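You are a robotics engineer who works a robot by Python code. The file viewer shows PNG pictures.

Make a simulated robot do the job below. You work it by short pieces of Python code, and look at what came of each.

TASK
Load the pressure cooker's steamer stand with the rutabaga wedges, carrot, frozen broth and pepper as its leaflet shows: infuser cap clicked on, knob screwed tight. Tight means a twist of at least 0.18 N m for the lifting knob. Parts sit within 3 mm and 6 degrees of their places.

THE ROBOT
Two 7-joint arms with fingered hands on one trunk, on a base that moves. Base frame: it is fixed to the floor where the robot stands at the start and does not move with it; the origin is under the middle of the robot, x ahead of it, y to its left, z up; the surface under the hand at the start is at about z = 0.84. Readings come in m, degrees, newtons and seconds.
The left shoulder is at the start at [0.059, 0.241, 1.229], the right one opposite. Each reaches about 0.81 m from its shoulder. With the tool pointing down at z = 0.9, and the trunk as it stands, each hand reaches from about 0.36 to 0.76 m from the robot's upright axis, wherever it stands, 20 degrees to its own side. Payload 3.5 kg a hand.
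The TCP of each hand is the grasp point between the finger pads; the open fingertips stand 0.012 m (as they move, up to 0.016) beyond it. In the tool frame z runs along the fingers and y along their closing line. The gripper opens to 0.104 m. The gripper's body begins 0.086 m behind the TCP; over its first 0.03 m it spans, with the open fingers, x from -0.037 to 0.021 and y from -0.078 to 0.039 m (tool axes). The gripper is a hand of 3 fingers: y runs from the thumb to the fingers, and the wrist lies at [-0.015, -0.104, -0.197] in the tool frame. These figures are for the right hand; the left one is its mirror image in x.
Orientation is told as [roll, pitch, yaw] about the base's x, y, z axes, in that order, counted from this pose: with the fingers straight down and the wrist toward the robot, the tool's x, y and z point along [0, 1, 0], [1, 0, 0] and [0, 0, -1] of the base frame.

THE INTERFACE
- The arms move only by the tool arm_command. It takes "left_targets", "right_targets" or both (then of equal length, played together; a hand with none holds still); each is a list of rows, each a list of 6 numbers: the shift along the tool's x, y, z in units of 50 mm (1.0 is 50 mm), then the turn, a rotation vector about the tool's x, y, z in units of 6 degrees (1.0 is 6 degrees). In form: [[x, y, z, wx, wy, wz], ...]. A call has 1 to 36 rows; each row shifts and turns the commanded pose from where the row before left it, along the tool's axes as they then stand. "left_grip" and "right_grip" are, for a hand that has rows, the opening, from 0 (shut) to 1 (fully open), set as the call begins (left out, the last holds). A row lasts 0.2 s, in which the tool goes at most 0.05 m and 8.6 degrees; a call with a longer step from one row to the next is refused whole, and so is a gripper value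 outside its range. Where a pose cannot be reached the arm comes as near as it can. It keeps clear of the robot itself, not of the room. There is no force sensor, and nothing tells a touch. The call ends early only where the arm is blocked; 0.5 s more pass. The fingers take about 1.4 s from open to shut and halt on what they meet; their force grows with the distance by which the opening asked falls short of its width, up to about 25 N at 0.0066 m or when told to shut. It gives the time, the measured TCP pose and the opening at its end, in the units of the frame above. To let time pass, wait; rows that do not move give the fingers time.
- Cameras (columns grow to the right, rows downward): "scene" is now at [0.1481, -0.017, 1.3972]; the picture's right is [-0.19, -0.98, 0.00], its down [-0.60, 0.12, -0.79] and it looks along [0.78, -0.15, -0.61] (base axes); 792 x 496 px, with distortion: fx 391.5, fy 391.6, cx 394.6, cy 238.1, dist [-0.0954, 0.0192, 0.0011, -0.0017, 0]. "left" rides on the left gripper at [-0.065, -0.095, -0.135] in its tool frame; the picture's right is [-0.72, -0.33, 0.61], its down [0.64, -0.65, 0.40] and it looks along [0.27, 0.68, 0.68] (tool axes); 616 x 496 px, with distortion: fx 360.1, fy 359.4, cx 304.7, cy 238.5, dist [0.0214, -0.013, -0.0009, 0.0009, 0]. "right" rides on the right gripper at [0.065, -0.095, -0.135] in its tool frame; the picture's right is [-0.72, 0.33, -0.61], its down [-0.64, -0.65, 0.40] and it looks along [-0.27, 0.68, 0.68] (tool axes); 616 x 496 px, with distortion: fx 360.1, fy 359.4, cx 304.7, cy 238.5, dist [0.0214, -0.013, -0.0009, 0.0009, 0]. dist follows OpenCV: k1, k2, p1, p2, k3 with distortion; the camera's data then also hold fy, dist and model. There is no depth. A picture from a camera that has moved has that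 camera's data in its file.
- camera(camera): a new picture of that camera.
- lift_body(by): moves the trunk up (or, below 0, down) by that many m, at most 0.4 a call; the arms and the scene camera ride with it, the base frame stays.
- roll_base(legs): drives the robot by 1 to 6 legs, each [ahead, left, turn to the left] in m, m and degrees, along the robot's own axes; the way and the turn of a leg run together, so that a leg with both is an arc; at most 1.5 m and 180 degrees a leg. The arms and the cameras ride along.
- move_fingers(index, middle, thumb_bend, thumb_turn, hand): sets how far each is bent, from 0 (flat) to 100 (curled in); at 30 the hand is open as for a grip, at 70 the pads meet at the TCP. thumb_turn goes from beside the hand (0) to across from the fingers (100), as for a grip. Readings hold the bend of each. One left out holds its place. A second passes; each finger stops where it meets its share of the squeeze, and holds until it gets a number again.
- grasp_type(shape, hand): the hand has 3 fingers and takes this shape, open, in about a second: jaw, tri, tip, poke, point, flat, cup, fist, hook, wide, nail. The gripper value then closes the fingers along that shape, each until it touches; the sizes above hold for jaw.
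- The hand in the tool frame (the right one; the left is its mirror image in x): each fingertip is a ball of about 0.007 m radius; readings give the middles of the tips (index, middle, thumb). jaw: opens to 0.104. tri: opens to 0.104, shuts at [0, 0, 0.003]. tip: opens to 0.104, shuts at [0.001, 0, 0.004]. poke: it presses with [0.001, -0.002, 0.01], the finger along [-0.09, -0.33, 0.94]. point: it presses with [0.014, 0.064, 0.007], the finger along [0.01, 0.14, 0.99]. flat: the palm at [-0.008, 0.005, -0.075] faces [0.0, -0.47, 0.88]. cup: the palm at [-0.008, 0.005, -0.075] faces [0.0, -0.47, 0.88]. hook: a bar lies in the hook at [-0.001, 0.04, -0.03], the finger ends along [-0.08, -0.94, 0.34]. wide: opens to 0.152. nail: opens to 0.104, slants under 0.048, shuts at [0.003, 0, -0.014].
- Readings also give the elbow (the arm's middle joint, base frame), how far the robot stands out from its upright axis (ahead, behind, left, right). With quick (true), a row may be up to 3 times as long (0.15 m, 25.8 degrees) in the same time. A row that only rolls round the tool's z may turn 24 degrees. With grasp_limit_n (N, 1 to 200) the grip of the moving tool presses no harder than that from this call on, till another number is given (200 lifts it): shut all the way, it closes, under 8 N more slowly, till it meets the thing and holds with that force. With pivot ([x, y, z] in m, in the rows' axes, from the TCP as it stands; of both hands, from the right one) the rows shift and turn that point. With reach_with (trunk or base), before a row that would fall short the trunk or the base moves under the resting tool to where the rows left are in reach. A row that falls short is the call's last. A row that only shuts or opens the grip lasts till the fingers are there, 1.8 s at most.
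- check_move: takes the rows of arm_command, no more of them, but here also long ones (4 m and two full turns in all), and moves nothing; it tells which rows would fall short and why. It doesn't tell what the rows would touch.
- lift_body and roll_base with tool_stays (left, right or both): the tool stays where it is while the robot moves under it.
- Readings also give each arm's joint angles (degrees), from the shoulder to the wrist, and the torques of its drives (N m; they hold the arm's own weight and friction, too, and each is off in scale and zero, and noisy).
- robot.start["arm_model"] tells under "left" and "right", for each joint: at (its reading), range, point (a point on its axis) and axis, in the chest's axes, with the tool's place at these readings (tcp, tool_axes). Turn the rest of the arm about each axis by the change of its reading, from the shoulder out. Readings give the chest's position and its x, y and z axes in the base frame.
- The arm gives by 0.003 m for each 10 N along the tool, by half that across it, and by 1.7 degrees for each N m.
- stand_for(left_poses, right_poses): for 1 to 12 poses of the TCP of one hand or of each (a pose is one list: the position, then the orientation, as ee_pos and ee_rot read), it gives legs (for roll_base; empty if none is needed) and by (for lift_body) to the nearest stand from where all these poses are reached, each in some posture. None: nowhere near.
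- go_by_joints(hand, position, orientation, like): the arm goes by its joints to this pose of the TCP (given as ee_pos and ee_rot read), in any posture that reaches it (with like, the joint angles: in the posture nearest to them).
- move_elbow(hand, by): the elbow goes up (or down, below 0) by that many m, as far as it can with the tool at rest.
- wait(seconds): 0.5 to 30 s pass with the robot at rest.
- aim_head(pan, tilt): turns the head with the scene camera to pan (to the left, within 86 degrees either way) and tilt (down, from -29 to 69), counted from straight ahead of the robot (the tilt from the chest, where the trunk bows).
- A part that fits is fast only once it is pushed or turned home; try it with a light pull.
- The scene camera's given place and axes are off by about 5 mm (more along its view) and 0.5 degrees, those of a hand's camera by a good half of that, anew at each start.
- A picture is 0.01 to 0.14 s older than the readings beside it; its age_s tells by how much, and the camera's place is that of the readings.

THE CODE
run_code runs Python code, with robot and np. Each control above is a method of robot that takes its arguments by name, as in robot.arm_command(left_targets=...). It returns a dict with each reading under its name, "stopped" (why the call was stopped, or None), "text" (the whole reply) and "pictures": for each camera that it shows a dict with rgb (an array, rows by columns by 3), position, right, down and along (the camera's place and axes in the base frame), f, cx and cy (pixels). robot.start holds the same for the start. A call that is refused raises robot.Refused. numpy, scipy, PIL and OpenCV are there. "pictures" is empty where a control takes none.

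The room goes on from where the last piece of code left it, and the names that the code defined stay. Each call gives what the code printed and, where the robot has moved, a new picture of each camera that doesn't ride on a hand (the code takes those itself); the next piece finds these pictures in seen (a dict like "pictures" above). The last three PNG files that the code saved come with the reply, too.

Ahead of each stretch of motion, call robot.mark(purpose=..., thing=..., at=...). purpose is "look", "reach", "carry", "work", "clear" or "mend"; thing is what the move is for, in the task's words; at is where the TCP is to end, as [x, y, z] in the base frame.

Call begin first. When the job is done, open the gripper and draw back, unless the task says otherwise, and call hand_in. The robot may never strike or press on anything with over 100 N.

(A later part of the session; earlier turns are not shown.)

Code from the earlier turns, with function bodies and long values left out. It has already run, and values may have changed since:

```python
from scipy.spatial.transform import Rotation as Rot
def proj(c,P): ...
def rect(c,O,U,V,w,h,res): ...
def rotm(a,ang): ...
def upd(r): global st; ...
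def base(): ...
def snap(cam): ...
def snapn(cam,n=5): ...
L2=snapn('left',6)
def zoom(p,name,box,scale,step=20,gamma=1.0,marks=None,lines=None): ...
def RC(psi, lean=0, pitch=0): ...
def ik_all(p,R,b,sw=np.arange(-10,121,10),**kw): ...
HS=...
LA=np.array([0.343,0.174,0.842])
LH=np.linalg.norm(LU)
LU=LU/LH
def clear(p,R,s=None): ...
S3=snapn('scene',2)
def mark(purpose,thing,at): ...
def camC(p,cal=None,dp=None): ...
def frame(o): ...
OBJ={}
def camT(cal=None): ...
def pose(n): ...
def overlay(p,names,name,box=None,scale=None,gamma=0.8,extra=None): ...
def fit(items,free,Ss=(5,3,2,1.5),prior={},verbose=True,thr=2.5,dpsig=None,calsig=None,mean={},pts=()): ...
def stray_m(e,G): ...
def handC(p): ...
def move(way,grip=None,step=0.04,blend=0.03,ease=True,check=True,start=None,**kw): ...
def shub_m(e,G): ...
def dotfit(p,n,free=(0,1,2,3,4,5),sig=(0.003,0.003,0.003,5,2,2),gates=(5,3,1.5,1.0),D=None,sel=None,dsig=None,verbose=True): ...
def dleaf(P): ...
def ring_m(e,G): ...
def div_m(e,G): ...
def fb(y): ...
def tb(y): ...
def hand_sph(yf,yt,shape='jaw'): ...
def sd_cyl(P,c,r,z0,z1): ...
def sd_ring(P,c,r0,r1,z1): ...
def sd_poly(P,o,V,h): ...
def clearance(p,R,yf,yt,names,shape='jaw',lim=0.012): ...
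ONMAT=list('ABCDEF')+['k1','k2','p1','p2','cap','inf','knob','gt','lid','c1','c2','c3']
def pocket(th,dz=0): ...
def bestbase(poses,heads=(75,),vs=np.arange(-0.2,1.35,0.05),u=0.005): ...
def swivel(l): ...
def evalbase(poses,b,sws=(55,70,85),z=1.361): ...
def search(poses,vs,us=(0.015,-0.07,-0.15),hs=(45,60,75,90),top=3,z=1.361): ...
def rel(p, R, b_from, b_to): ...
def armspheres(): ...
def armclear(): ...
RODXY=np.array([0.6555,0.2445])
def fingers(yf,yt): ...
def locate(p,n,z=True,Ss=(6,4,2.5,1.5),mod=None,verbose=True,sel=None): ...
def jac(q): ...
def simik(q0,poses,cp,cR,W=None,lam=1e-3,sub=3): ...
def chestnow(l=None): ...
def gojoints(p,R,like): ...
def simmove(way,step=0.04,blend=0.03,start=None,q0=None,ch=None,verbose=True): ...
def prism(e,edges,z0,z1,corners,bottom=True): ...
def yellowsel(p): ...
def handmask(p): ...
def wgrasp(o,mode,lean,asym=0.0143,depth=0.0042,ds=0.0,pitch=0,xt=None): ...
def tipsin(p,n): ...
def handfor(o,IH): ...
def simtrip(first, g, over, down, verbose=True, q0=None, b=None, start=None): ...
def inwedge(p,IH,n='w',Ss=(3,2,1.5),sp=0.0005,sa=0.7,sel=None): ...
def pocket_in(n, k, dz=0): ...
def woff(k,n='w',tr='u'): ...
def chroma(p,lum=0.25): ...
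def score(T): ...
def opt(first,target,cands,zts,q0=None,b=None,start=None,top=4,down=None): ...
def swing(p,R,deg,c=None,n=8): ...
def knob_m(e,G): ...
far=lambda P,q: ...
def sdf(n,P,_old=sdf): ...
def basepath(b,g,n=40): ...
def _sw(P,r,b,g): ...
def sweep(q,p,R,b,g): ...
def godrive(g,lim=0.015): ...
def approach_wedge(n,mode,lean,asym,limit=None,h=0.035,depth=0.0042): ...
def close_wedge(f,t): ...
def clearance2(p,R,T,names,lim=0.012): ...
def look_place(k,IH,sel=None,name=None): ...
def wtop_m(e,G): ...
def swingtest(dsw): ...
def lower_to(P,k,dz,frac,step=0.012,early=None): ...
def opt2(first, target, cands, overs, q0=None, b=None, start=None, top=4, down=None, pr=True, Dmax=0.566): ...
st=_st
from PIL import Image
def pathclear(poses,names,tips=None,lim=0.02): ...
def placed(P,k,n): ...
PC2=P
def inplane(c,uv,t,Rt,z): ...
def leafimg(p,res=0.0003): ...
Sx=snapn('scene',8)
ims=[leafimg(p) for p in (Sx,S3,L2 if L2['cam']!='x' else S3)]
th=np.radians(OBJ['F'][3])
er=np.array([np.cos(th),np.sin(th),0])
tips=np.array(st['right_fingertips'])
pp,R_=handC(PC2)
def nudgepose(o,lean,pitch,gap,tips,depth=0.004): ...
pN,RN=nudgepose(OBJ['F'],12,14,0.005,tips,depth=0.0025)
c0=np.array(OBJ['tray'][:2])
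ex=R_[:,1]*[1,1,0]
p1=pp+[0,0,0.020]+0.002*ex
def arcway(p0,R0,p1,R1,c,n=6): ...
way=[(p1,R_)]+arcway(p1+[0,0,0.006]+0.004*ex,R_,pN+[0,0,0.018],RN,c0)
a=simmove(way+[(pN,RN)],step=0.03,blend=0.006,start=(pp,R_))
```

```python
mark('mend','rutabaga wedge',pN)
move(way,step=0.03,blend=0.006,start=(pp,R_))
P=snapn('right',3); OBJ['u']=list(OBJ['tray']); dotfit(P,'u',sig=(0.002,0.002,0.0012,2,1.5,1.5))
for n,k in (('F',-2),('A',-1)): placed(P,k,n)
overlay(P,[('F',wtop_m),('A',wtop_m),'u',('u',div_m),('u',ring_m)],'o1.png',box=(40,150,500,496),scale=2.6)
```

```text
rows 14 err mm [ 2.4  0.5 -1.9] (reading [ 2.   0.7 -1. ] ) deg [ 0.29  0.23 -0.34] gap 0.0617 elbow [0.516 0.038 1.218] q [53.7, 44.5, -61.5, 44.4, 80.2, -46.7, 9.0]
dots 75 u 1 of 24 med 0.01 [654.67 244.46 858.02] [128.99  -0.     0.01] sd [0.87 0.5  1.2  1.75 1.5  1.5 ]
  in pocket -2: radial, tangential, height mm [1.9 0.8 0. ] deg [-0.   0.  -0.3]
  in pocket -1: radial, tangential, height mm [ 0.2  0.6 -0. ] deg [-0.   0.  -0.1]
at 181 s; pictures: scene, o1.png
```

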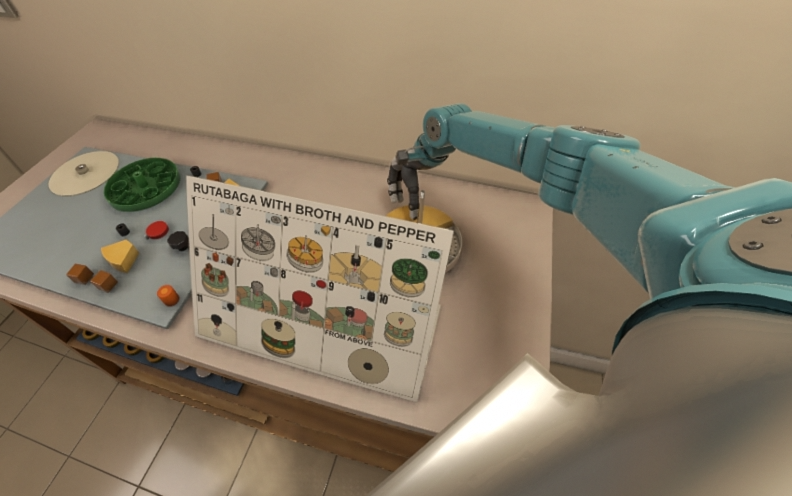

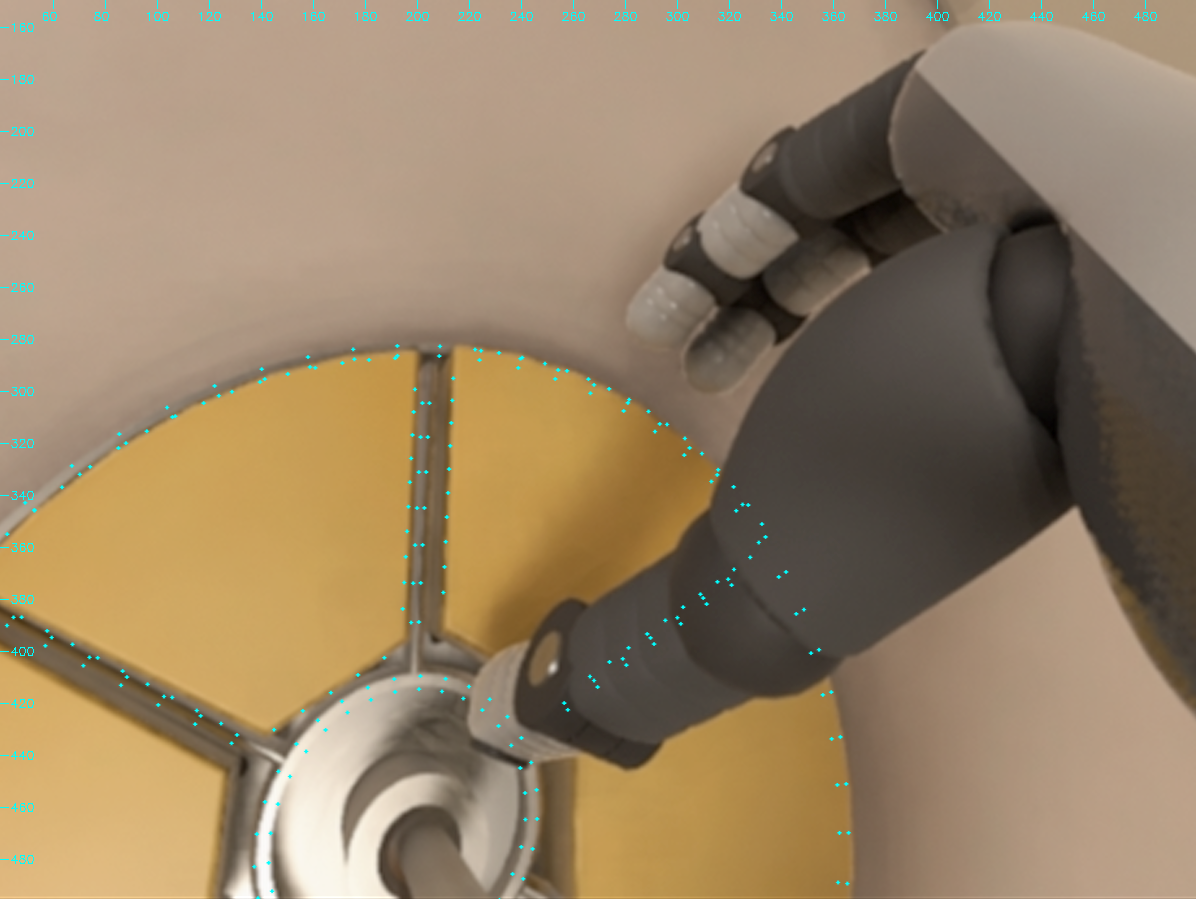

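```python
def trayedges(P,verbose=2):
    fit([(P,'u',ring_m),(P,'u',shub_m),(P,'u',div_m),(P,'u',stray_m)],[('u',0),('u',1),('u',2),('u',3)],Ss=(4,2.5,1.5),prior={('u',0):0.002,('u',1):0.002,('u',2):0.001,('u',3):1.5},verbose=verbose)
trayedges(P,True)
for n,k in (('F',-2),('A',-1),('C',-3),('B',0)): placed(P,k,n)
overlay(P,[('F',wtop_m),('A',wtop_m),('B',wtop_m),('C',wtop_m),'u',('u',div_m),('u',ring_m),('u',shub_m)],'o1.png',box=(60,260,380,496),scale=4)
tipsin(P,'F')
```

```text
u0=655.10(0.05) u1=244.86(0.05) u2=858.14(0.20) u3=129.46(0.10)
  n,med 75:u:33:0.14 75:u:29:0.27 75:u:26:0.42 75:u:33:0.30
  in pocket -2: radial, tangential, height mm [1.2 0.3 0. ] deg [-0.   0.  -0.8]
  in pocket -1: radial, tangential, height mm [-0.1  0.6 -0. ] deg [-0.  -0.  -0.6]
  in pocket -3: radial, tangential, height mm [-1. -0. -0.] deg [-0.  -0.   0.3]
  in pocket 0: radial, tangential, height mm [ 2.  -1.5 -0. ] deg [ 0.  -0.  -1.7]
  tips in part frame [[42.6, 6.6, 42.8], [42.4, -8.9, 39.7], [-31.5, -0.3, 61.2]]
at 181 s; pictures: o1.png
```

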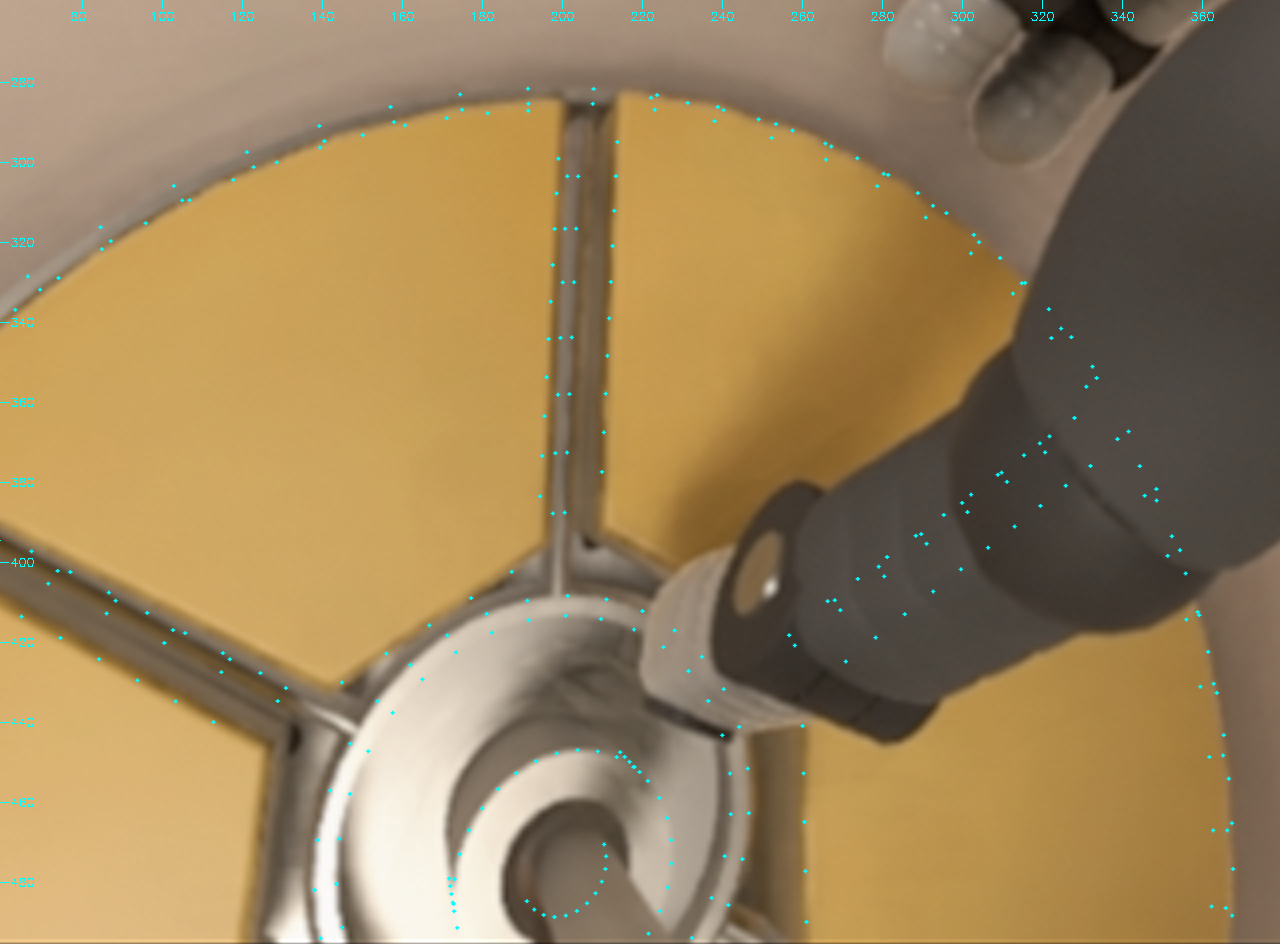

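```python
c=camC(P); print(c['position'])
for k,uv in ((-2,[(210.5,391.5),(214.3,282),(228,400)]),(-1,[(196,394.5),(142,431.5),(199.7,284)]),(0,[(127.5,445),(122.5,490),(62,411)]),(-3,[(261.5,445),(261.5,490),(367,470)])):
    t,Rt=frame(pocket_in('u',k)); print(k,inplane(c,uv,t,Rt,0.0286).tolist())
zoom(P,'z1.png',(100,370,280,496),7,step=10)
```

```text
[0.6476 0.2844 1.0799]
-2 [[-26.2, 13.2, 28.6], [20.3, 39.8, 28.6], [-25.8, 3.8, 28.6]]
-1 [[-27.3, -13.6, 28.6], [-27.8, 11.9, 28.6], [18.9, -39.5, 28.6]]
0 [[-26.7, -14.4, 28.6], [-26.5, 1.6, 28.6], [-0.6, -29.7, 28.6]]
-3 [[-28.5, 7.9, 28.6], [-28.8, -9.9, 28.6], [26.0, -9.2, 28.6]]
at 181 s; pictures: z1.png
```

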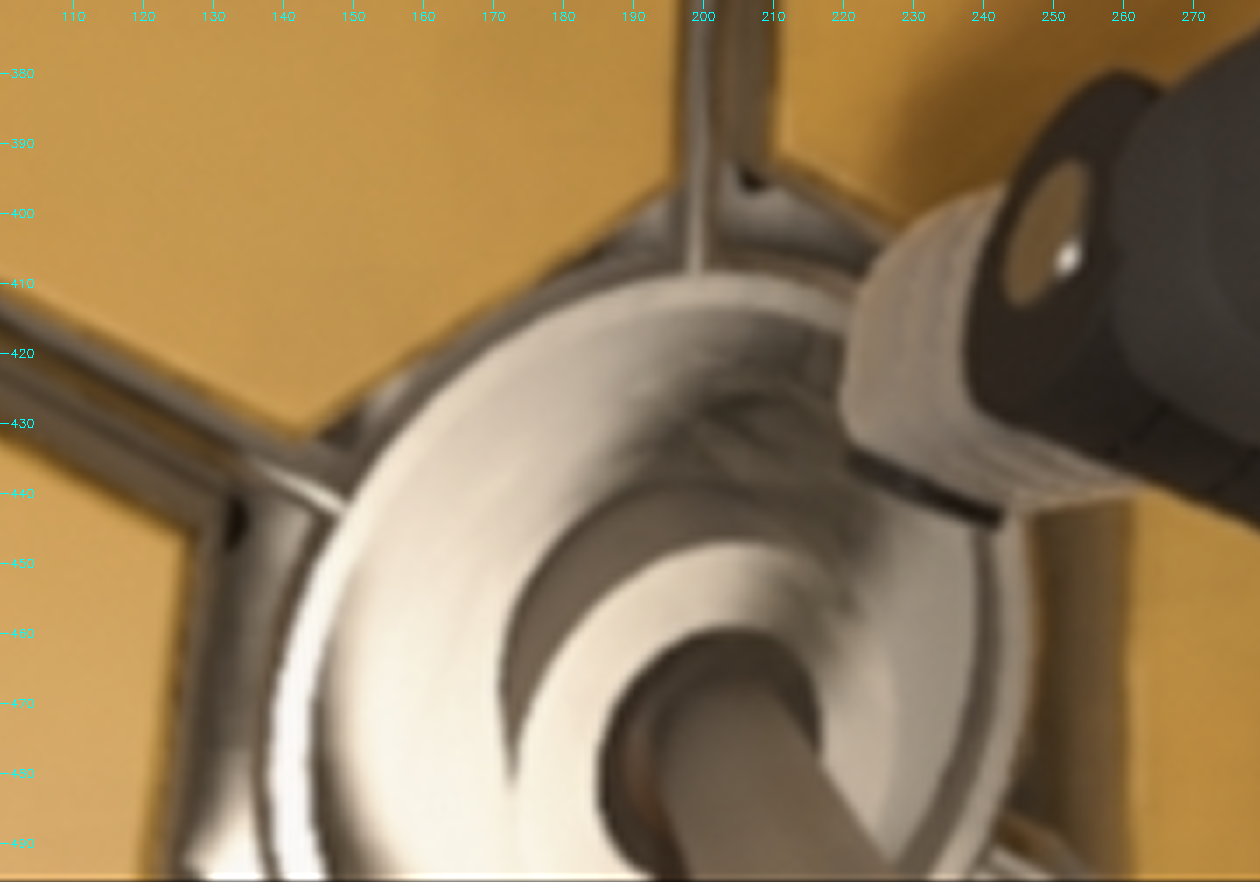

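```python
o=pocket_in('u',-2); th=np.radians(o[3]); er=np.array([np.cos(th),np.sin(th),0]); o[:3]+=0.002*er; OBJ['F']=list(o)
PN0=P; tips=np.array(st['right_fingertips'])
pN,RN=nudgepose(OBJ['F'],12,14,0.0045,tips,depth=0.0025)
print((pN-handC(P)[0])*1000)
move([(pN,RN)],step=0.012,start=handC(P))
P=snapn('right',3); trayedges(P)
for n,k in (('F',-2),('A',-1)): placed(P,k,n)
tipsin(P,'F')
overlay(P,[('F',wtop_m),('A',wtop_m),'u',('u',div_m),('u',ring_m),('u',shub_m)],'o1.png',box=(60,240,380,496),scale=4)
```

```text
[ -3.0164  -1.0659 -16.6487]
rows 3 err mm [0.5 0.6 3.3] (reading [-1.   0.1  1.4] ) deg [-0.13  0.14 -0.08] gap 0.0617 elbow [0.511 0.044 1.216] q [52.9, 42.6, -61.1, 41.4, 80.4, -45.6, 6.7]
u0=655.17(0.05) u1=245.41(0.04) u2=859.43(0.18) u3=129.45(0.09)
  in pocket -2: radial, tangential, height mm [1.2 0.4 0. ] deg [-0.  -0.  -0.7]
  in pocket -1: radial, tangential, height mm [-0.   0.3 -0. ] deg [ 0.  -0.   0.6]
  tips in part frame [[39.9, 7.6, 28.0], [39.8, -7.9, 25.0], [-34.1, 0.2, 46.7]]
at 183 s; pictures: scene, o1.png
```

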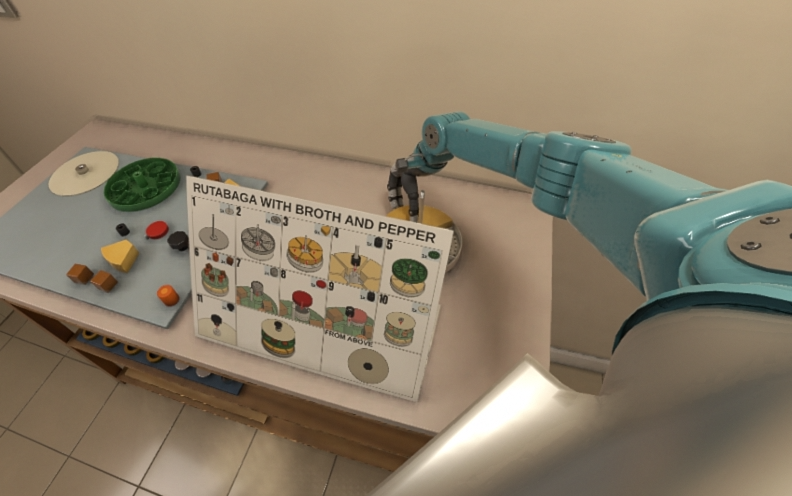

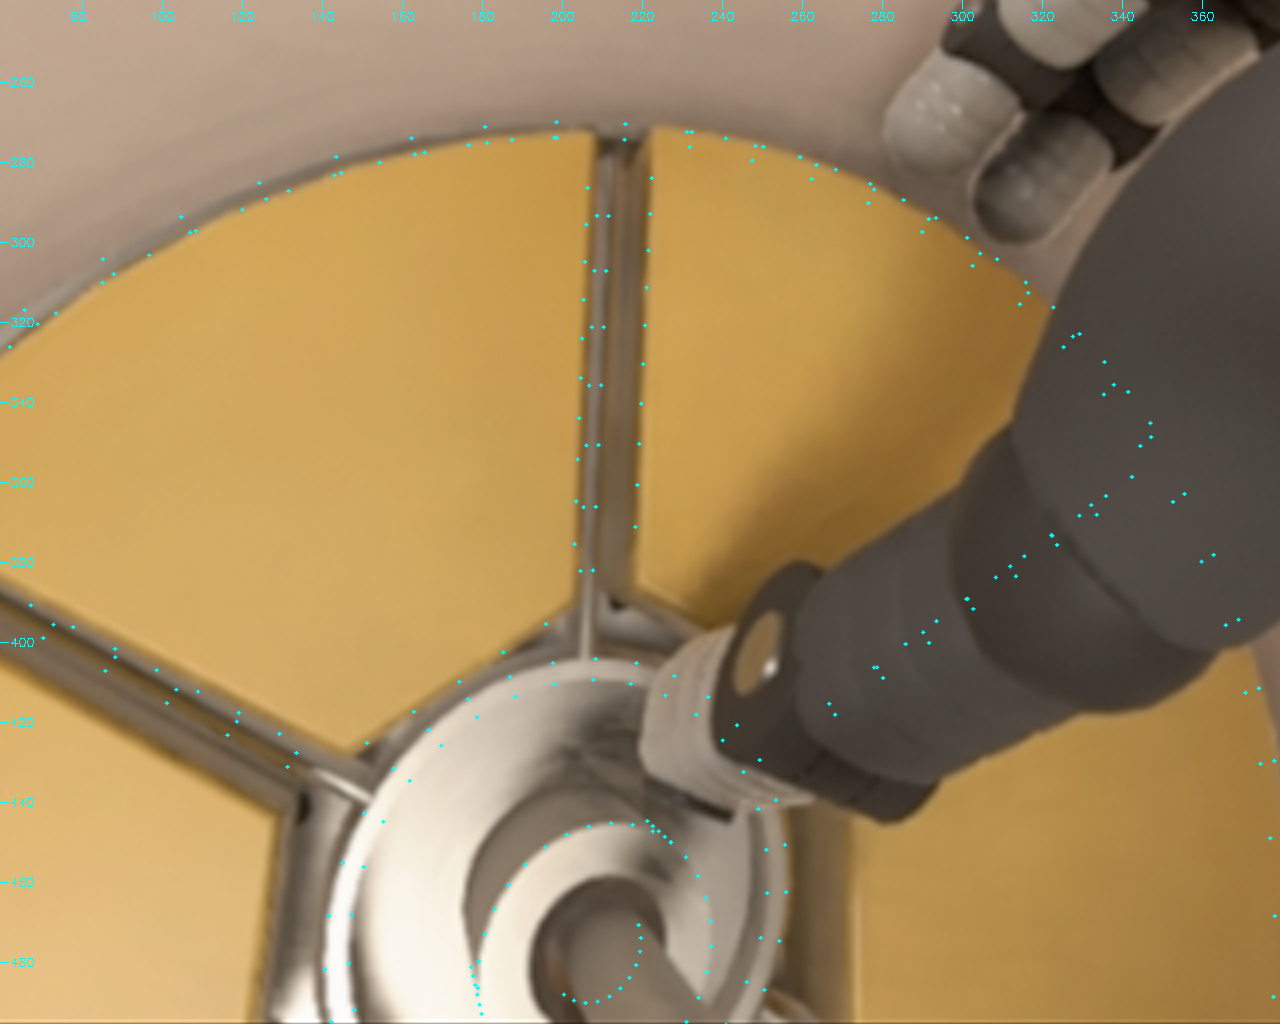

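```python
upd(robot.move_fingers(index=61.5,middle=61.5,hand='right')); print(st['right_fingertips'])
P=snapn('right',3); trayedges(P)
for n,k in (('F',-2),('A',-1)): placed(P,k,n)
tipsin(P,'F')
overlay(P,[('F',wtop_m),('A',wtop_m),'u',('u',div_m),('u',ring_m),('u',shub_m)],'o1.png',box=(60,240,380,496),scale=4)
```

```text
[[0.0067, 0.0183, 0.0039], [-0.0105, 0.0187, 0.0042], [-0.0014, -0.0508, 0.0028]]
u0=655.15(0.05) u1=245.42(0.04) u2=859.57(0.18) u3=129.45(0.09)
  in pocket -2: radial, tangential, height mm [-0.1  0.4 -0. ] deg [ 0.  -0.  -0.6]
  in pocket -1: radial, tangential, height mm [-0.2  0.5 -0. ] deg [ 0.  -0.   0.1]
  tips in part frame [[34.4, 9.0, 30.2], [34.0, -7.8, 26.4], [-32.7, 0.2, 46.6]]
at 184 s; pictures: scene, o1.png
```

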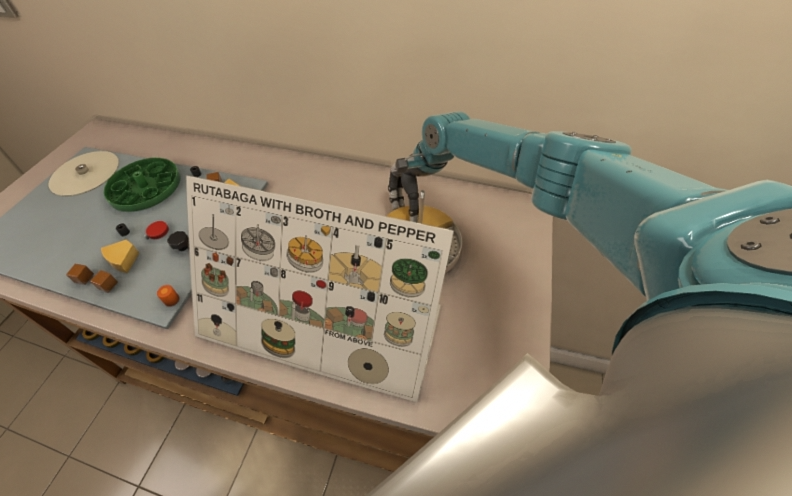

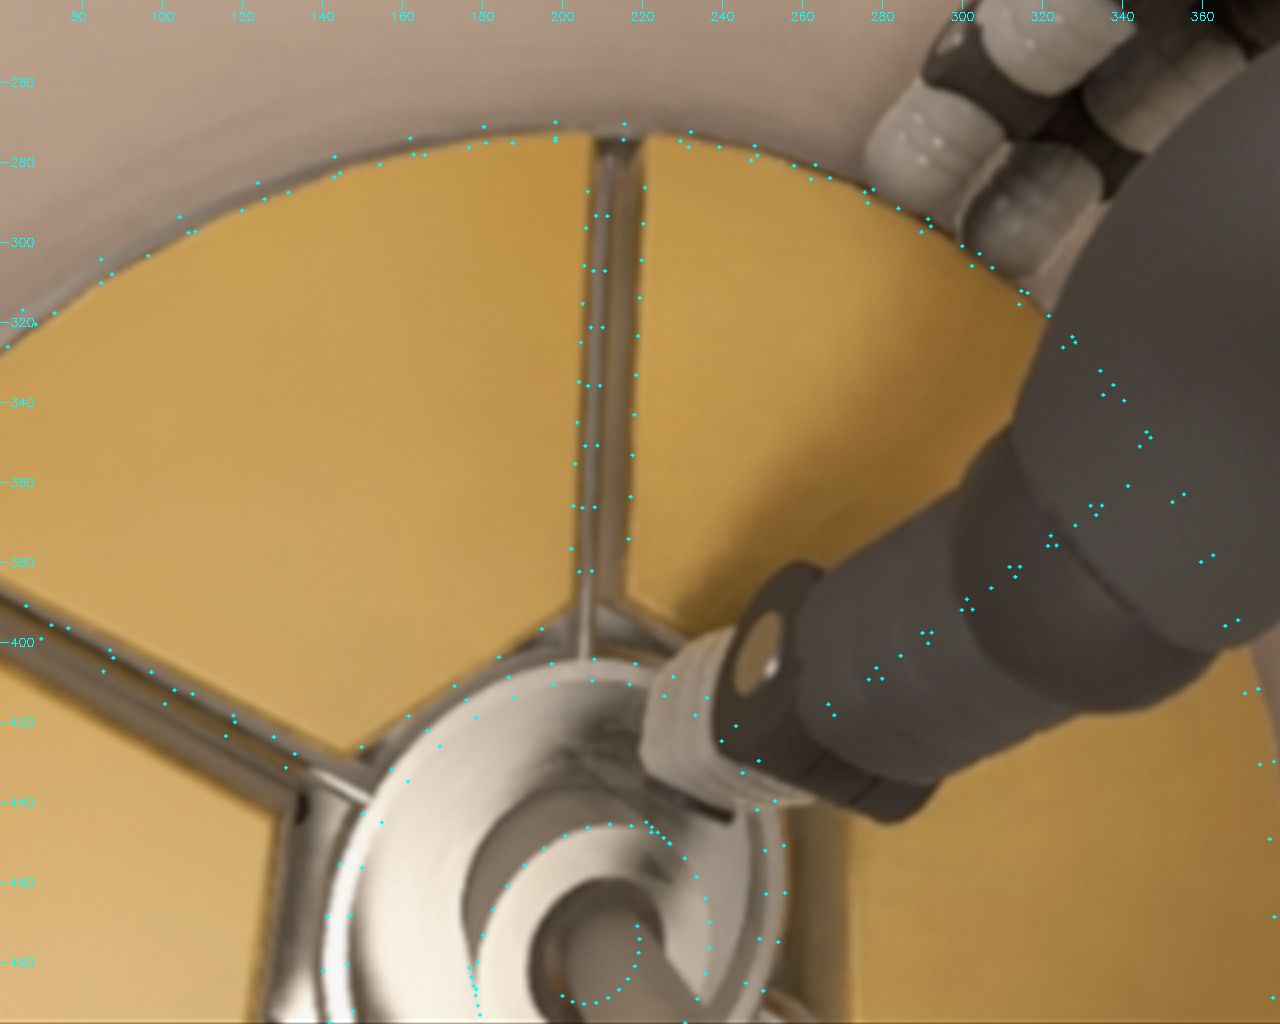

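```python
OBJ['tray']=[0.6549,0.2446,0.8588,129.4,0,0]
for n,k in (('B',0),('A',-1),('F',-2),('C',-3)): OBJ[n]=list(pocket_in('tray',k))
pp,R_=handC(P); ex=R_[:,1]*[1,1,0]
first=[(pp+[0,0,0.02]+0.004*ex,R_),(pp+[0,0,0.16]+0.008*ex,R_)]
pW,RW,yf,yt=wgrasp(pose('D'),'F',20,asym=0.0145)
print(clearance(pW,RW,yf+0.005,yt-0.005,[n for n in ONMAT if n!='D'],lim=0.02))
oD=opt2(first,(pW,RW),[(0.015,v,h) for v in(0.9,1.0,1.08,1.15) for h in(15,25,35)],[(1.18,-50,20),(1.18,-30,20)],start=(pp,R_),top=6)
T=oD[0]
pP,RP,_,_=wgrasp(pocket_in('tray',-5,0.004),'F',20,asym=0.0145); print(pP)
o2=opt2([(pW+[0,0,0.10],RW)],(pP,RP),[(0.015,v,h) for v in(-0.15,-0.08,0.0,0.08) for h in(55,65,75)],[(1.18,None,0),(1.18,20,20,0.04,0)],q0=T['q'],b=np.array(T['g']),start=(pW,RW),down=[(pP+[0,0,0.16],RP),(pP,RP)],top=6)
```

```text
[]
-35.74 g [ 0.015  1.08  15.   ] over (1.18, -50, 20) m 33 leaf -1.000 wall 0.065 rod 0.157 err 0.0000 q2 70 dq 10 q [ 50.  37. -68.  43.  24. -62. 132.]
-35.75 g [ 0.015  1.08  15.   ] over (1.18, -30, 20) m 34 leaf -1.000 wall 0.059 rod 0.157 err 0.0000 q2 74 dq 10 q [ 50.  37. -67.  43.  23. -62. 131.]
-35.77 g [ 0.015  1.    15.   ] over (1.18, -50, 20) m 25 leaf -1.000 wall 0.112 rod 0.151 err 0.0000 q2 63 dq 10 q [ 52.  29. -70.  44.  21. -69. 137.]
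-35.77 g [ 0.015  1.    15.   ] over (1.18, -30, 20) m 26 leaf -1.000 wall 0.109 rod 0.151 err 0.0000 q2 67 dq 10 q [ 51.  29. -68.  44.  20. -69. 136.]
-35.77 g [ 0.015  1.    25.   ] over (1.18, -50, 20) m 25 leaf -1.000 wall 0.097 rod 0.140 err 0.0000 q2 80 dq 10 q [ 45.  47. -70.  61.  26. -73. 146.]
-35.78 g [ 0.015  1.    25.   ] over (1.18, -30, 20) m 26 leaf -1.000 wall 0.089 rod 0.140 err 0.0000 q2 87 dq 10 q [ 44.  47. -69.  61.  26. -73. 146.]
[0.6021 0.1971 0.892 ]
0.19 g [ 0.015 -0.08  55.   ] over (1.18, 20, 20, 0.04, 0) m 36 leaf 0.012 wall 0.174 rod 0.130 err 0.0000 q2 60 dq 9 q [ 47.  46. -72.  66.  52. -24.  52.]
0.18 g [ 0.015 -0.15  65.   ] over (1.18, 20, 20, 0.04, 0) m 36 leaf 0.012 wall 0.168 rod 0.131 err 0.0000 q2 64 dq 9 q [ 46.  49. -71.  63.  49. -23.  61.]
0.18 g [ 0.015 -0.15  55.   ] over (1.18, 20, 20, 0.04, 0) m 36 leaf 0.012 wall 0.129 rod 0.130 err 0.0000 q2 52 dq 9 q [ 53.  31. -71.  46.  62. -25.  38.]
0.17 g [ 0.015  0.    55.   ] over (1.18, 20, 20, 0.04, 0) m 36 leaf 0.012 wall 0.196 rod 0.131 err 0.0000 q2 75 dq 9 q [ 41.  59. -73.  79.  46. -19.  61.]
0.17 g [ 0.015 -0.08  55.   ] over (1.18, None, 0) m 36 leaf 0.012 wall 0.196 rod 0.139 err 0.0000 q2 64 dq 9 q [ 48.  46. -72.  66.  52. -24.  52.]
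0.16 g [ 0.015 -0.15  55.   ] over (1.18, None, 0) m 36 leaf 0.012 wall 0.152 rod 0.139 err 0.0000 q2 56 dq 9 q [ 53.  31. -71.  46.  62. -24.  38.]
at 184 s; pictures: none, as the robot has not moved
```

```python
print(HS)
print(T['a']['leaf'],T['c']['leaf'],T['sw'],base())
for lean in (20,25,30,35):
    pP,RP,yf,yt=wgrasp(pocket_in('tray',-5,0.004),'F',lean,asym=0.0145)
    so=[s for s in ik_all(pP,RP,np.array([0.015,-0.08,60]),z=1.361) if s['q'][5]<0]
    print(lean,clear(pP,RP),[(s['s'],clear(pP,RP,s)[0],s['q'][5].round()) for s in so][3:],clearance(pP,RP,yf+0.003,yt-0.005,['hub','rod','rim','B']), (pP+RP@np.array([-0.015,-0.104,-0.197])).round(3))
```

```text
[((-0.015, -0.104, -0.197), 0.065), ((-0.015, -0.071, -0.153), 0.045), ((-0.012, -0.04, -0.115), 0.04), ((-0.005, 0, -0.09), 0.03), ((0.068, -0.102, -0.142), 0.028), ((0.04, -0.1, -0.165), 0.03), ((0, -0.045, -0.06), 0.02), ((0, 0.04, -0.04), 0.025)]
0.081 0.128 [-1.      0.0646  0.1568] [ 0.0356  0.1159 53.3   ]
20 (np.float64(0.03), np.float64(0.239)) [(np.int64(20), np.float64(0.03), np.float64(-52.0)), (np.int64(30), np.float64(0.03), np.float64(-48.0)), (np.int64(40), np.float64(0.03), np.float64(-45.0)), (np.int64(50), np.float64(0.03), np.float64(-41.0)), (np.int64(60), np.float64(0.03), np.float64(-36.0)), (np.int64(70), np.float64(0.03), np.float64(-32.0)), (np.int64(80), np.float64(0.03), np.float64(-28.0)), (np.int64(90), np.float64(0.03), np.float64(-23.0)), (np.int64(100), np.float64(0.03), np.float64(-19.0)), (np.int64(110), np.float64(0.03), np.float64(-15.0)), (np.int64(120), np.float64(0.03), np.float64(-12.0))] [(2.3, 'index', 'hub'), (4.4, 'middle', 'hub'), (5.5, 'thumb', 'rim'), (6.3, 'index', 'B'), (8.6, 'index', 'rod'), (11.4, 'middle', 'rod')] [0.579 0.067 1.072]
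25 (np.float64(0.043), np.float64(0.237)) [(np.int64(20), np.float64(0.043), np.float64(-50.0)), (np.int64(30), np.float64(0.043), np.float64(-46.0)), (np.int64(40), np.float64(0.043), np.float64(-42.0)), (np.int64(50), np.float64(0.043), np.float64(-38.0)), (np.int64(60), np.float64(0.043), np.float64(-33.0)), (np.int64(70), np.float64(0.043), np.float64(-28.0)), (np.int64(80), np.float64(0.043), np.float64(-23.0)), (np.int64(90), np.float64(0.043), np.float64(-18.0)), (np.int64(100), np.float64(0.043), np.float64(-13.0)), (np.int64(110), np.float64(0.043), np.float64(-9.0)), (np.int64(120), np.float64(0.043), np.float64(-6.0))] [(2.1, 'index', 'hub'), (4.2, 'middle', 'hub'), (5.2, 'thumb', 'rim'), (6.4, 'index', 'B'), (8.6, 'index', 'rod'), (11.2, 'middle', 'rod')] [0.589 0.055 1.064]
30 (np.float64(0.056), np.float64(0.234)) [(np.int64(20), np.float64(0.056), np.float64(-49.0)), (np.int64(30), np.float64(0.056), np.float64(-45.0)), (np.int64(40), np.float64(0.056), np.float64(-40.0)), (np.int64(50), np.float64(0.056), np.float64(-35.0)), (np.int64(60), np.float64(0.056), np.float64(-30.0)), (np.int64(70), np.float64(0.056), np.float64(-25.0)), (np.int64(80), np.float64(0.056), np.float64(-20.0)), (np.int64(90), np.float64(0.056), np.float64(-14.0)), (np.int64(100), np.float64(0.056), np.float64(-9.0)), (np.int64(110), np.float64(0.056), np.float64(-3.0)), (np.int64(120), np.float64(0.056), np.float64(-3.0))] [(1.9, 'index', 'hub'), (4.0, 'middle', 'hub'), (4.8, 'thumb', 'rim'), (6.6, 'index', 'B'), (8.6, 'index', 'rod'), (11.0, 'middle', 'rod')] [0.599 0.044 1.054]
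35 (np.float64(0.07), np.float64(0.232)) [(np.int64(20), np.float64(0.07), np.float64(-49.0)), (np.int64(30), np.float64(0.07), np.float64(-44.0)), (np.int64(40), np.float64(0.07), np.float64(-39.0)), (np.int64(50), np.float64(0.07), np.float64(-34.0)), (np.int64(60), np.float64(0.07), np.float64(-29.0)), (np.int64(70), np.float64(0.07), np.float64(-24.0)), (np.int64(80), np.float64(0.07), np.float64(-18.0)), (np.int64(90), np.float64(0.07), np.float64(-13.0)), (np.int64(100), np.float64(0.07), np.float64(-8.0)), (np.int64(120), np.float64(0.07), np.float64(-8.0))] [(1.8, 'index', 'hub'), (3.8, 'middle', 'hub'), (4.4, 'thumb', 'rim'), (6.9, 'index', 'B'), (8.7, 'index', 'rod'), (10.8, 'middle', 'rod')] [0.608 0.034 1.043]
at 184 s; pictures: none, as the robot has not moved
```

```python
def _sw(P,r,b,g):
    m=[9,9,9]
    for bb in basepath(b,g):
        Q=np.r_[bb[:2],0]+(P-np.r_[b[:2],0])@rotm([0,0,1],np.radians(bb[2]-b[2])).T
        m=np.minimum(m,[(dleaf(Q)-r).min(),(0.905-Q[:,0]-r).min(),(sd_cyl(Q,RODXY,0.005,0,1.011)-r).min()])
        if bb[0]>max(0.035,b[0]+0.003) and bb[1]>-0.25: m[0]=-1
    return m
LD=27
pW,RW,yf,yt=wgrasp(pose('D'),'F',LD,asym=0.0145)
print(clearance(pW,RW,yf+0.005,yt-0.005,[n for n in ONMAT if n!='D']+['mat'],lim=0.03))
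HELD=[0.03]
oD=opt2(first,(pW,RW),[(0.015,v,h) for v in(1.0,1.05,1.1) for h in(15,25)],[(1.18,-50,LD),(1.18,-30,LD)],start=(pp,R_),top=4)
T=oD[0]
pP,RP,_,_=wgrasp(pocket_in('tray',-5,0.004),'F',LD,asym=0.0145); print(pP)
o2=opt2([(pW+[0,0,0.10],RW)],(pP,RP),[(0.015,v,h) for v in(-0.15,-0.08,0.0) for h in(45,55,65)],[(1.18,None,0),(1.18,20,LD,0.03,-0.02)],q0=T['q'],b=np.array(T['g']),start=(pW,RW),down=[(pP+[0,0,0.16],RP),(pP,RP)],top=6)
print(pathclear(T['a']['poses'][1:],['rod','hub']))
```

```text
[(9.9, 'middle', 'mat'), (15.7, 'thumb', 'mat'), (17.6, 'index', 'mat'), (24.5, 'thumb', 'c3')]
1.06 g [ 0.015  1.1   15.   ] over (1.18, -50, 27) m 31 leaf 0.081 wall 0.053 rod 0.168 err 0.0000 q2 76 dq 10 q [ 46.  41. -67.  49.  18. -57. 141.]
1.05 g [ 0.015  1.05  15.   ] over (1.18, -50, 27) m 28 leaf 0.081 wall 0.084 rod 0.164 err 0.0000 q2 71 dq 9 q [ 47.  37. -68.  51.  16. -63. 144.]
1.05 g [ 0.015  1.05  15.   ] over (1.18, -30, 27) m 29 leaf 0.081 wall 0.078 rod 0.164 err 0.0000 q2 75 dq 11 q [ 46.  37. -66.  51.  15. -64. 143.]
1.05 g [ 0.015  1.    15.   ] over (1.18, -50, 27) m 26 leaf 0.081 wall 0.112 rod 0.161 err 0.0000 q2 66 dq 10 q [ 48.  32. -69.  51.  14. -68. 146.]
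[0.6024 0.1968 0.8912]
0.85 g [ 0.015 -0.08  55.   ] over (1.18, 20, 27, 0.03, -0.02) m 31 leaf 0.032 wall 0.196 rod 0.143 err 0.0000 q2 67 dq 10 q [ 47.  46. -73.  62.  74. -16.  36.]
0.85 g [ 0.015  0.    45.   ] over (1.18, 20, 27, 0.03, -0.02) m 31 leaf 0.032 wall 0.204 rod 0.142 err 0.0000 q2 66 dq 11 q [ 46.  44. -71.  63.  84. -19.  18.]
0.85 g [ 0.015 -0.15  65.   ] over (1.18, 20, 27, 0.03, -0.02) m 31 leaf 0.032 wall 0.192 rod 0.144 err 0.0000 q2 71 dq 10 q [ 46.  50. -73.  60.  67. -14.  49.]
0.84 g [ 0.015 -0.08  45.   ] over (1.18, 20, 27, 0.03, -0.02) m 31 leaf 0.032 wall 0.166 rod 0.142 err 0.0000 q2 58 dq 12 q [ 51.  27. -67.  44.  85. -24.  10.]
0.84 g [ 0.015 -0.08  65.   ] over (1.18, 20, 27, 0.03, -0.02) m 31 leaf 0.032 wall 0.204 rod 0.145 err 0.0000 q2 85 dq 9 q [ 38.  61. -73.  73.  51. -10.  66.]
0.84 g [ 0.015 -0.08  55.   ] over (1.18, None, 0) m 31 leaf 0.032 wall 0.196 rod 0.149 err 0.0000 q2 69 dq 9 q [ 47.  46. -74.  62.  74. -16.  36.]
[(16.6, ('thumb', 'rod'))]
at 184 s; pictures: none, as the robot has not moved
```

```python
T=opt2(first,(pW,RW),[(0.015,1.02,15)],[(1.18,-50,LD)],start=(pp,R_))[0]
mark('clear','rutabaga wedge',T['way'][-1][0])
move(T['way'],step=0.04,blend=0.03,start=(pp,R_),grip=0.88)
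mark('reach','rutabaga wedge',pW)
godrive(T['g'])
upd(robot.move_fingers(index=34.5,middle=34.5,thumb_bend=57.5,hand='right')); print(st['right_fingertips'],st['right_bend'])
a=simmove([(pW+[0,0,0.13],RW),(pW,RW)],step=0.045)
```

```text
1.05 g [ 0.015  1.02  15.   ] over (1.18, -50, 27) m 27 leaf 0.081 wall 0.103 rod 0.162 err 0.0000 q2 68 dq 10 q [ 47.  34. -68.  51.  15. -66. 145.]
rows 14 err mm [-3.4 -0.4 -2. ] (reading [ 0.1 -0.1 -2.2] ) deg [-0.14 -0.3   0.25] gap 0.0925 elbow [ 0.543 -0.057  1.31 ] q [66.8, 68.2, -58.9, 98.3, 42.5, -76.4, 102.7]
sweep clearance leaf, wall, rod [0.153 0.103 0.16 ]
base [ 0.026  1.008 15.4  ]
[[0.0059, 0.0548, 0.0048], [-0.0113, 0.0529, 0.0043], [0.0037, -0.027, 0.0036]] [33.0, 34.0, 46.0, 98.0]
sim q [ 47.  36. -70.  57.  16. -70. 148.] err 0.0000 margin 24 (j7) leaf 0.093 wall 0.180 q2max 68 dq 9 elb [0.35 0.68 1.18]
at 193 s; pictures: scene
```

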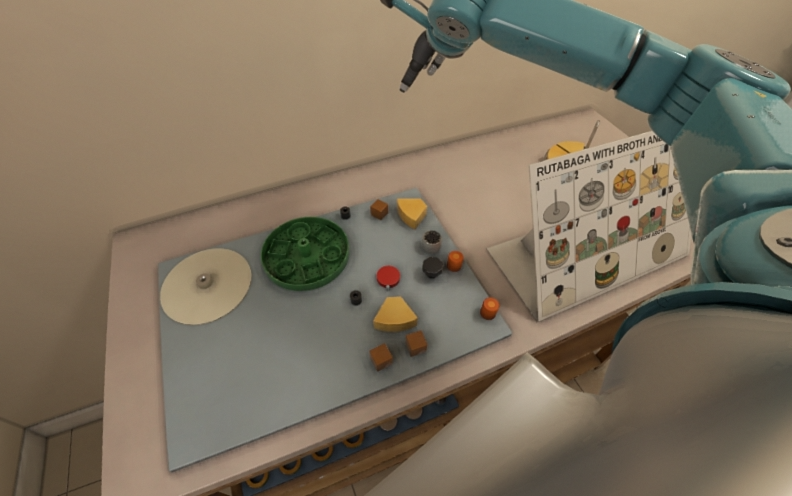

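```python
P=snap('right'); print(P['st']['right_fingertips'],P['st']['right_bend'],P['st']['right_finger_gap'])
T_=np.array(P['st']['right_fingertips']); q=proj(camT(),T_)
zoom(P,'z1.png',(100,150,500,496),2.8,marks=q)
```

```text
[[0.0059, 0.0548, 0.0048], [-0.0113, 0.0529, 0.0043], [0.0037, -0.027, 0.0036]] [33.0, 34.0, 46.0, 98.0] 0.0668
at 193 s; pictures: z1.png
```

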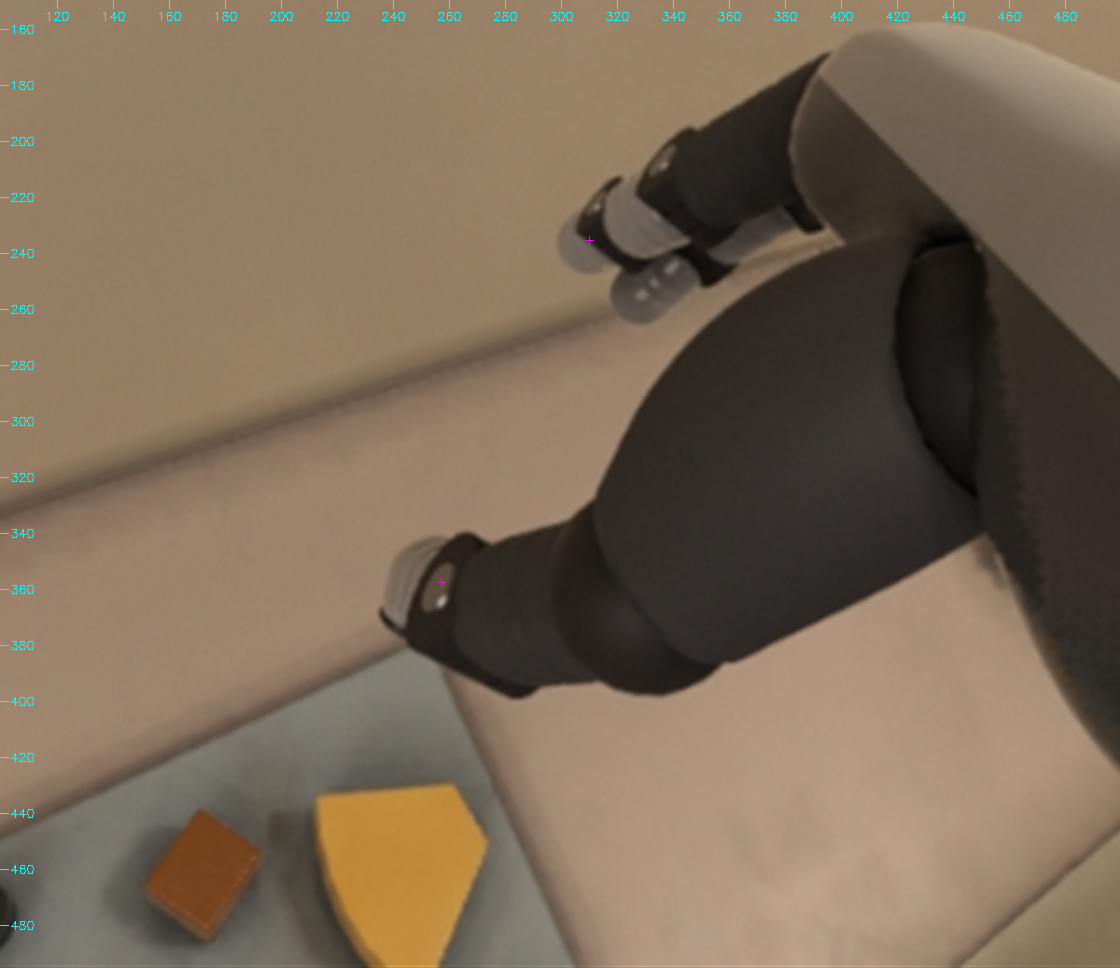

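```python
P=approach_wedge('D','F',LD,0.0135)
overlay(P,['w'],'o1.png',box=(40,150,500,496),scale=2.6)
```

```text
rows 8 err mm [-3.6  1.3  0.1] (reading [-0.8  1.  -1.4] ) deg [ 0.16 -0.04  0.2 ] gap 0.0669 elbow [0.345 0.661 1.194] q [48.4, 41.1, -69.1, 66.9, 17.4, -75.9, 146.2]
w0=675.75(0.27) w1=702.52(0.40) w2=851.08(0.66) w3=96.94(0.50)
  n,med 79:w:32:0.25
  map [ 0.6775  0.7023  0.8515 97.3861]
rows 4 err mm [0.8 1.1 0.9] (reading [ 5.  -0.4  0.6] ) deg [-0.08  0.23 -0.18] gap 0.0682 elbow [0.348 0.689 1.178] q [47.4, 35.4, -69.2, 55.7, 15.5, -70.5, 146.7]
w0=675.13(0.22) w1=703.08(0.36) w2=850.70(0.58) w3=97.90(0.47)
  n,med 80:w:29:0.19
  tips in part frame [[-42.9, -6.7, 26.6], [-38.9, 8.3, 17.8], [39.9, -6.8, 25.3]]
at 196 s; pictures: scene, o1.png
```

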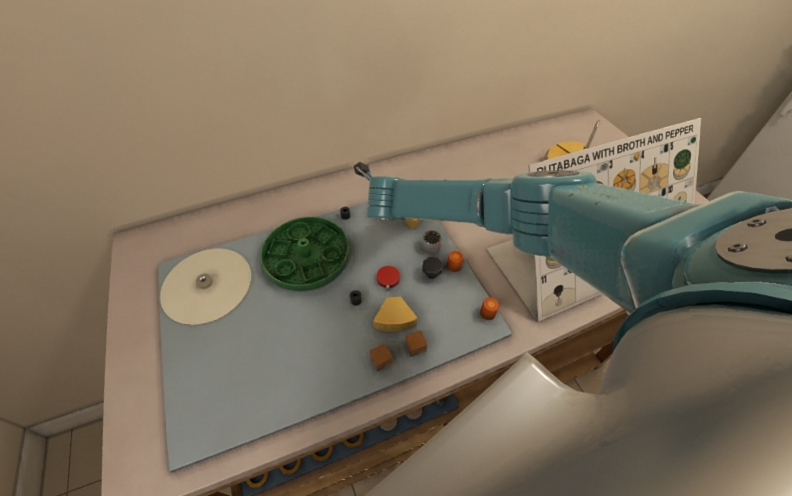

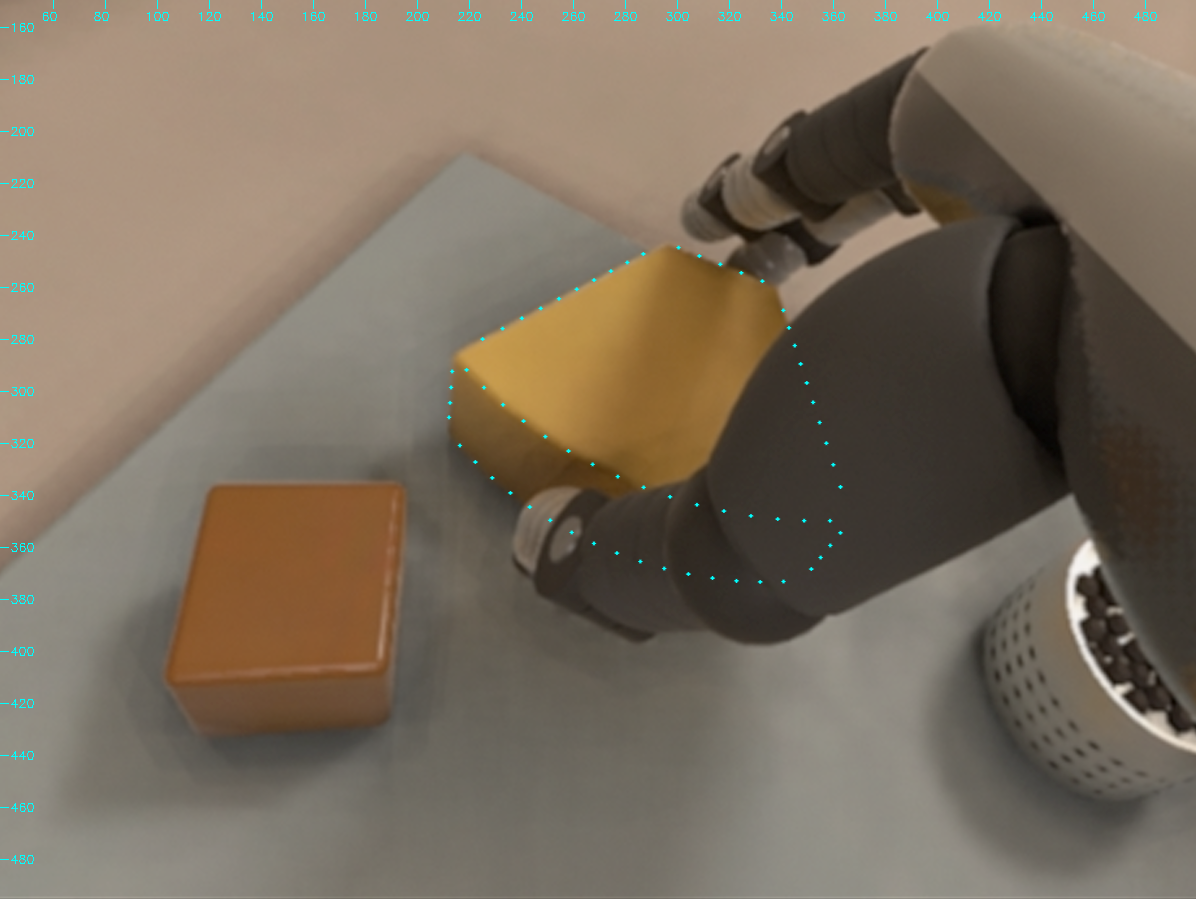

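```python
pp,R_=handC(P)
move([(pp+[0,0,-0.002],R_)],start=(pp,R_))
P=snapn('right',2); locate(P,'w',Ss=(4,2.5,1.5)); tipsin(P,'w')
P=close_wedge(42,63)
overlay(P,['w'],'o1.png',box=(40,150,500,496),scale=2.6)
```

```text
rows 1 err mm [ 0.3 -0.4 -1.6] (reading [ 3.5 -0.6  0. ] ) deg [-0.07 -0.01 -0.01] gap 0.0682 elbow [0.348 0.692 1.177] q [47.4, 35.1, -69.2, 55.1, 15.3, -70.1, 146.8]
w0=674.46(0.32) w1=702.96(0.49) w2=850.83(0.84) w3=97.95(0.45)
  n,med 81:w:27:0.15
  tips in part frame [[-43.3, -7.6, 23.0], [-39.3, 7.5, 14.1], [39.5, -7.7, 21.6]]
[29.0, 42.0, 45.0, 98.0] [[0.0071, 0.0599, 0.0019], [-0.0112, 0.0436, 0.0036], [0.0051, -0.0222, 0.0036]] 0.0671
w0=673.76(0.22) w1=705.03(0.30) w2=850.80(0.40) w3=93.80(0.48) w4=0.16(0.32) w5=0.04(0.45)
  n,med 82:w:25:0.10
  tips in part frame [[-48.4, -11.4, 24.7], [-33.0, 5.0, 14.8], [33.5, -6.2, 21.8]]
at 198 s; pictures: scene, o1.png
```

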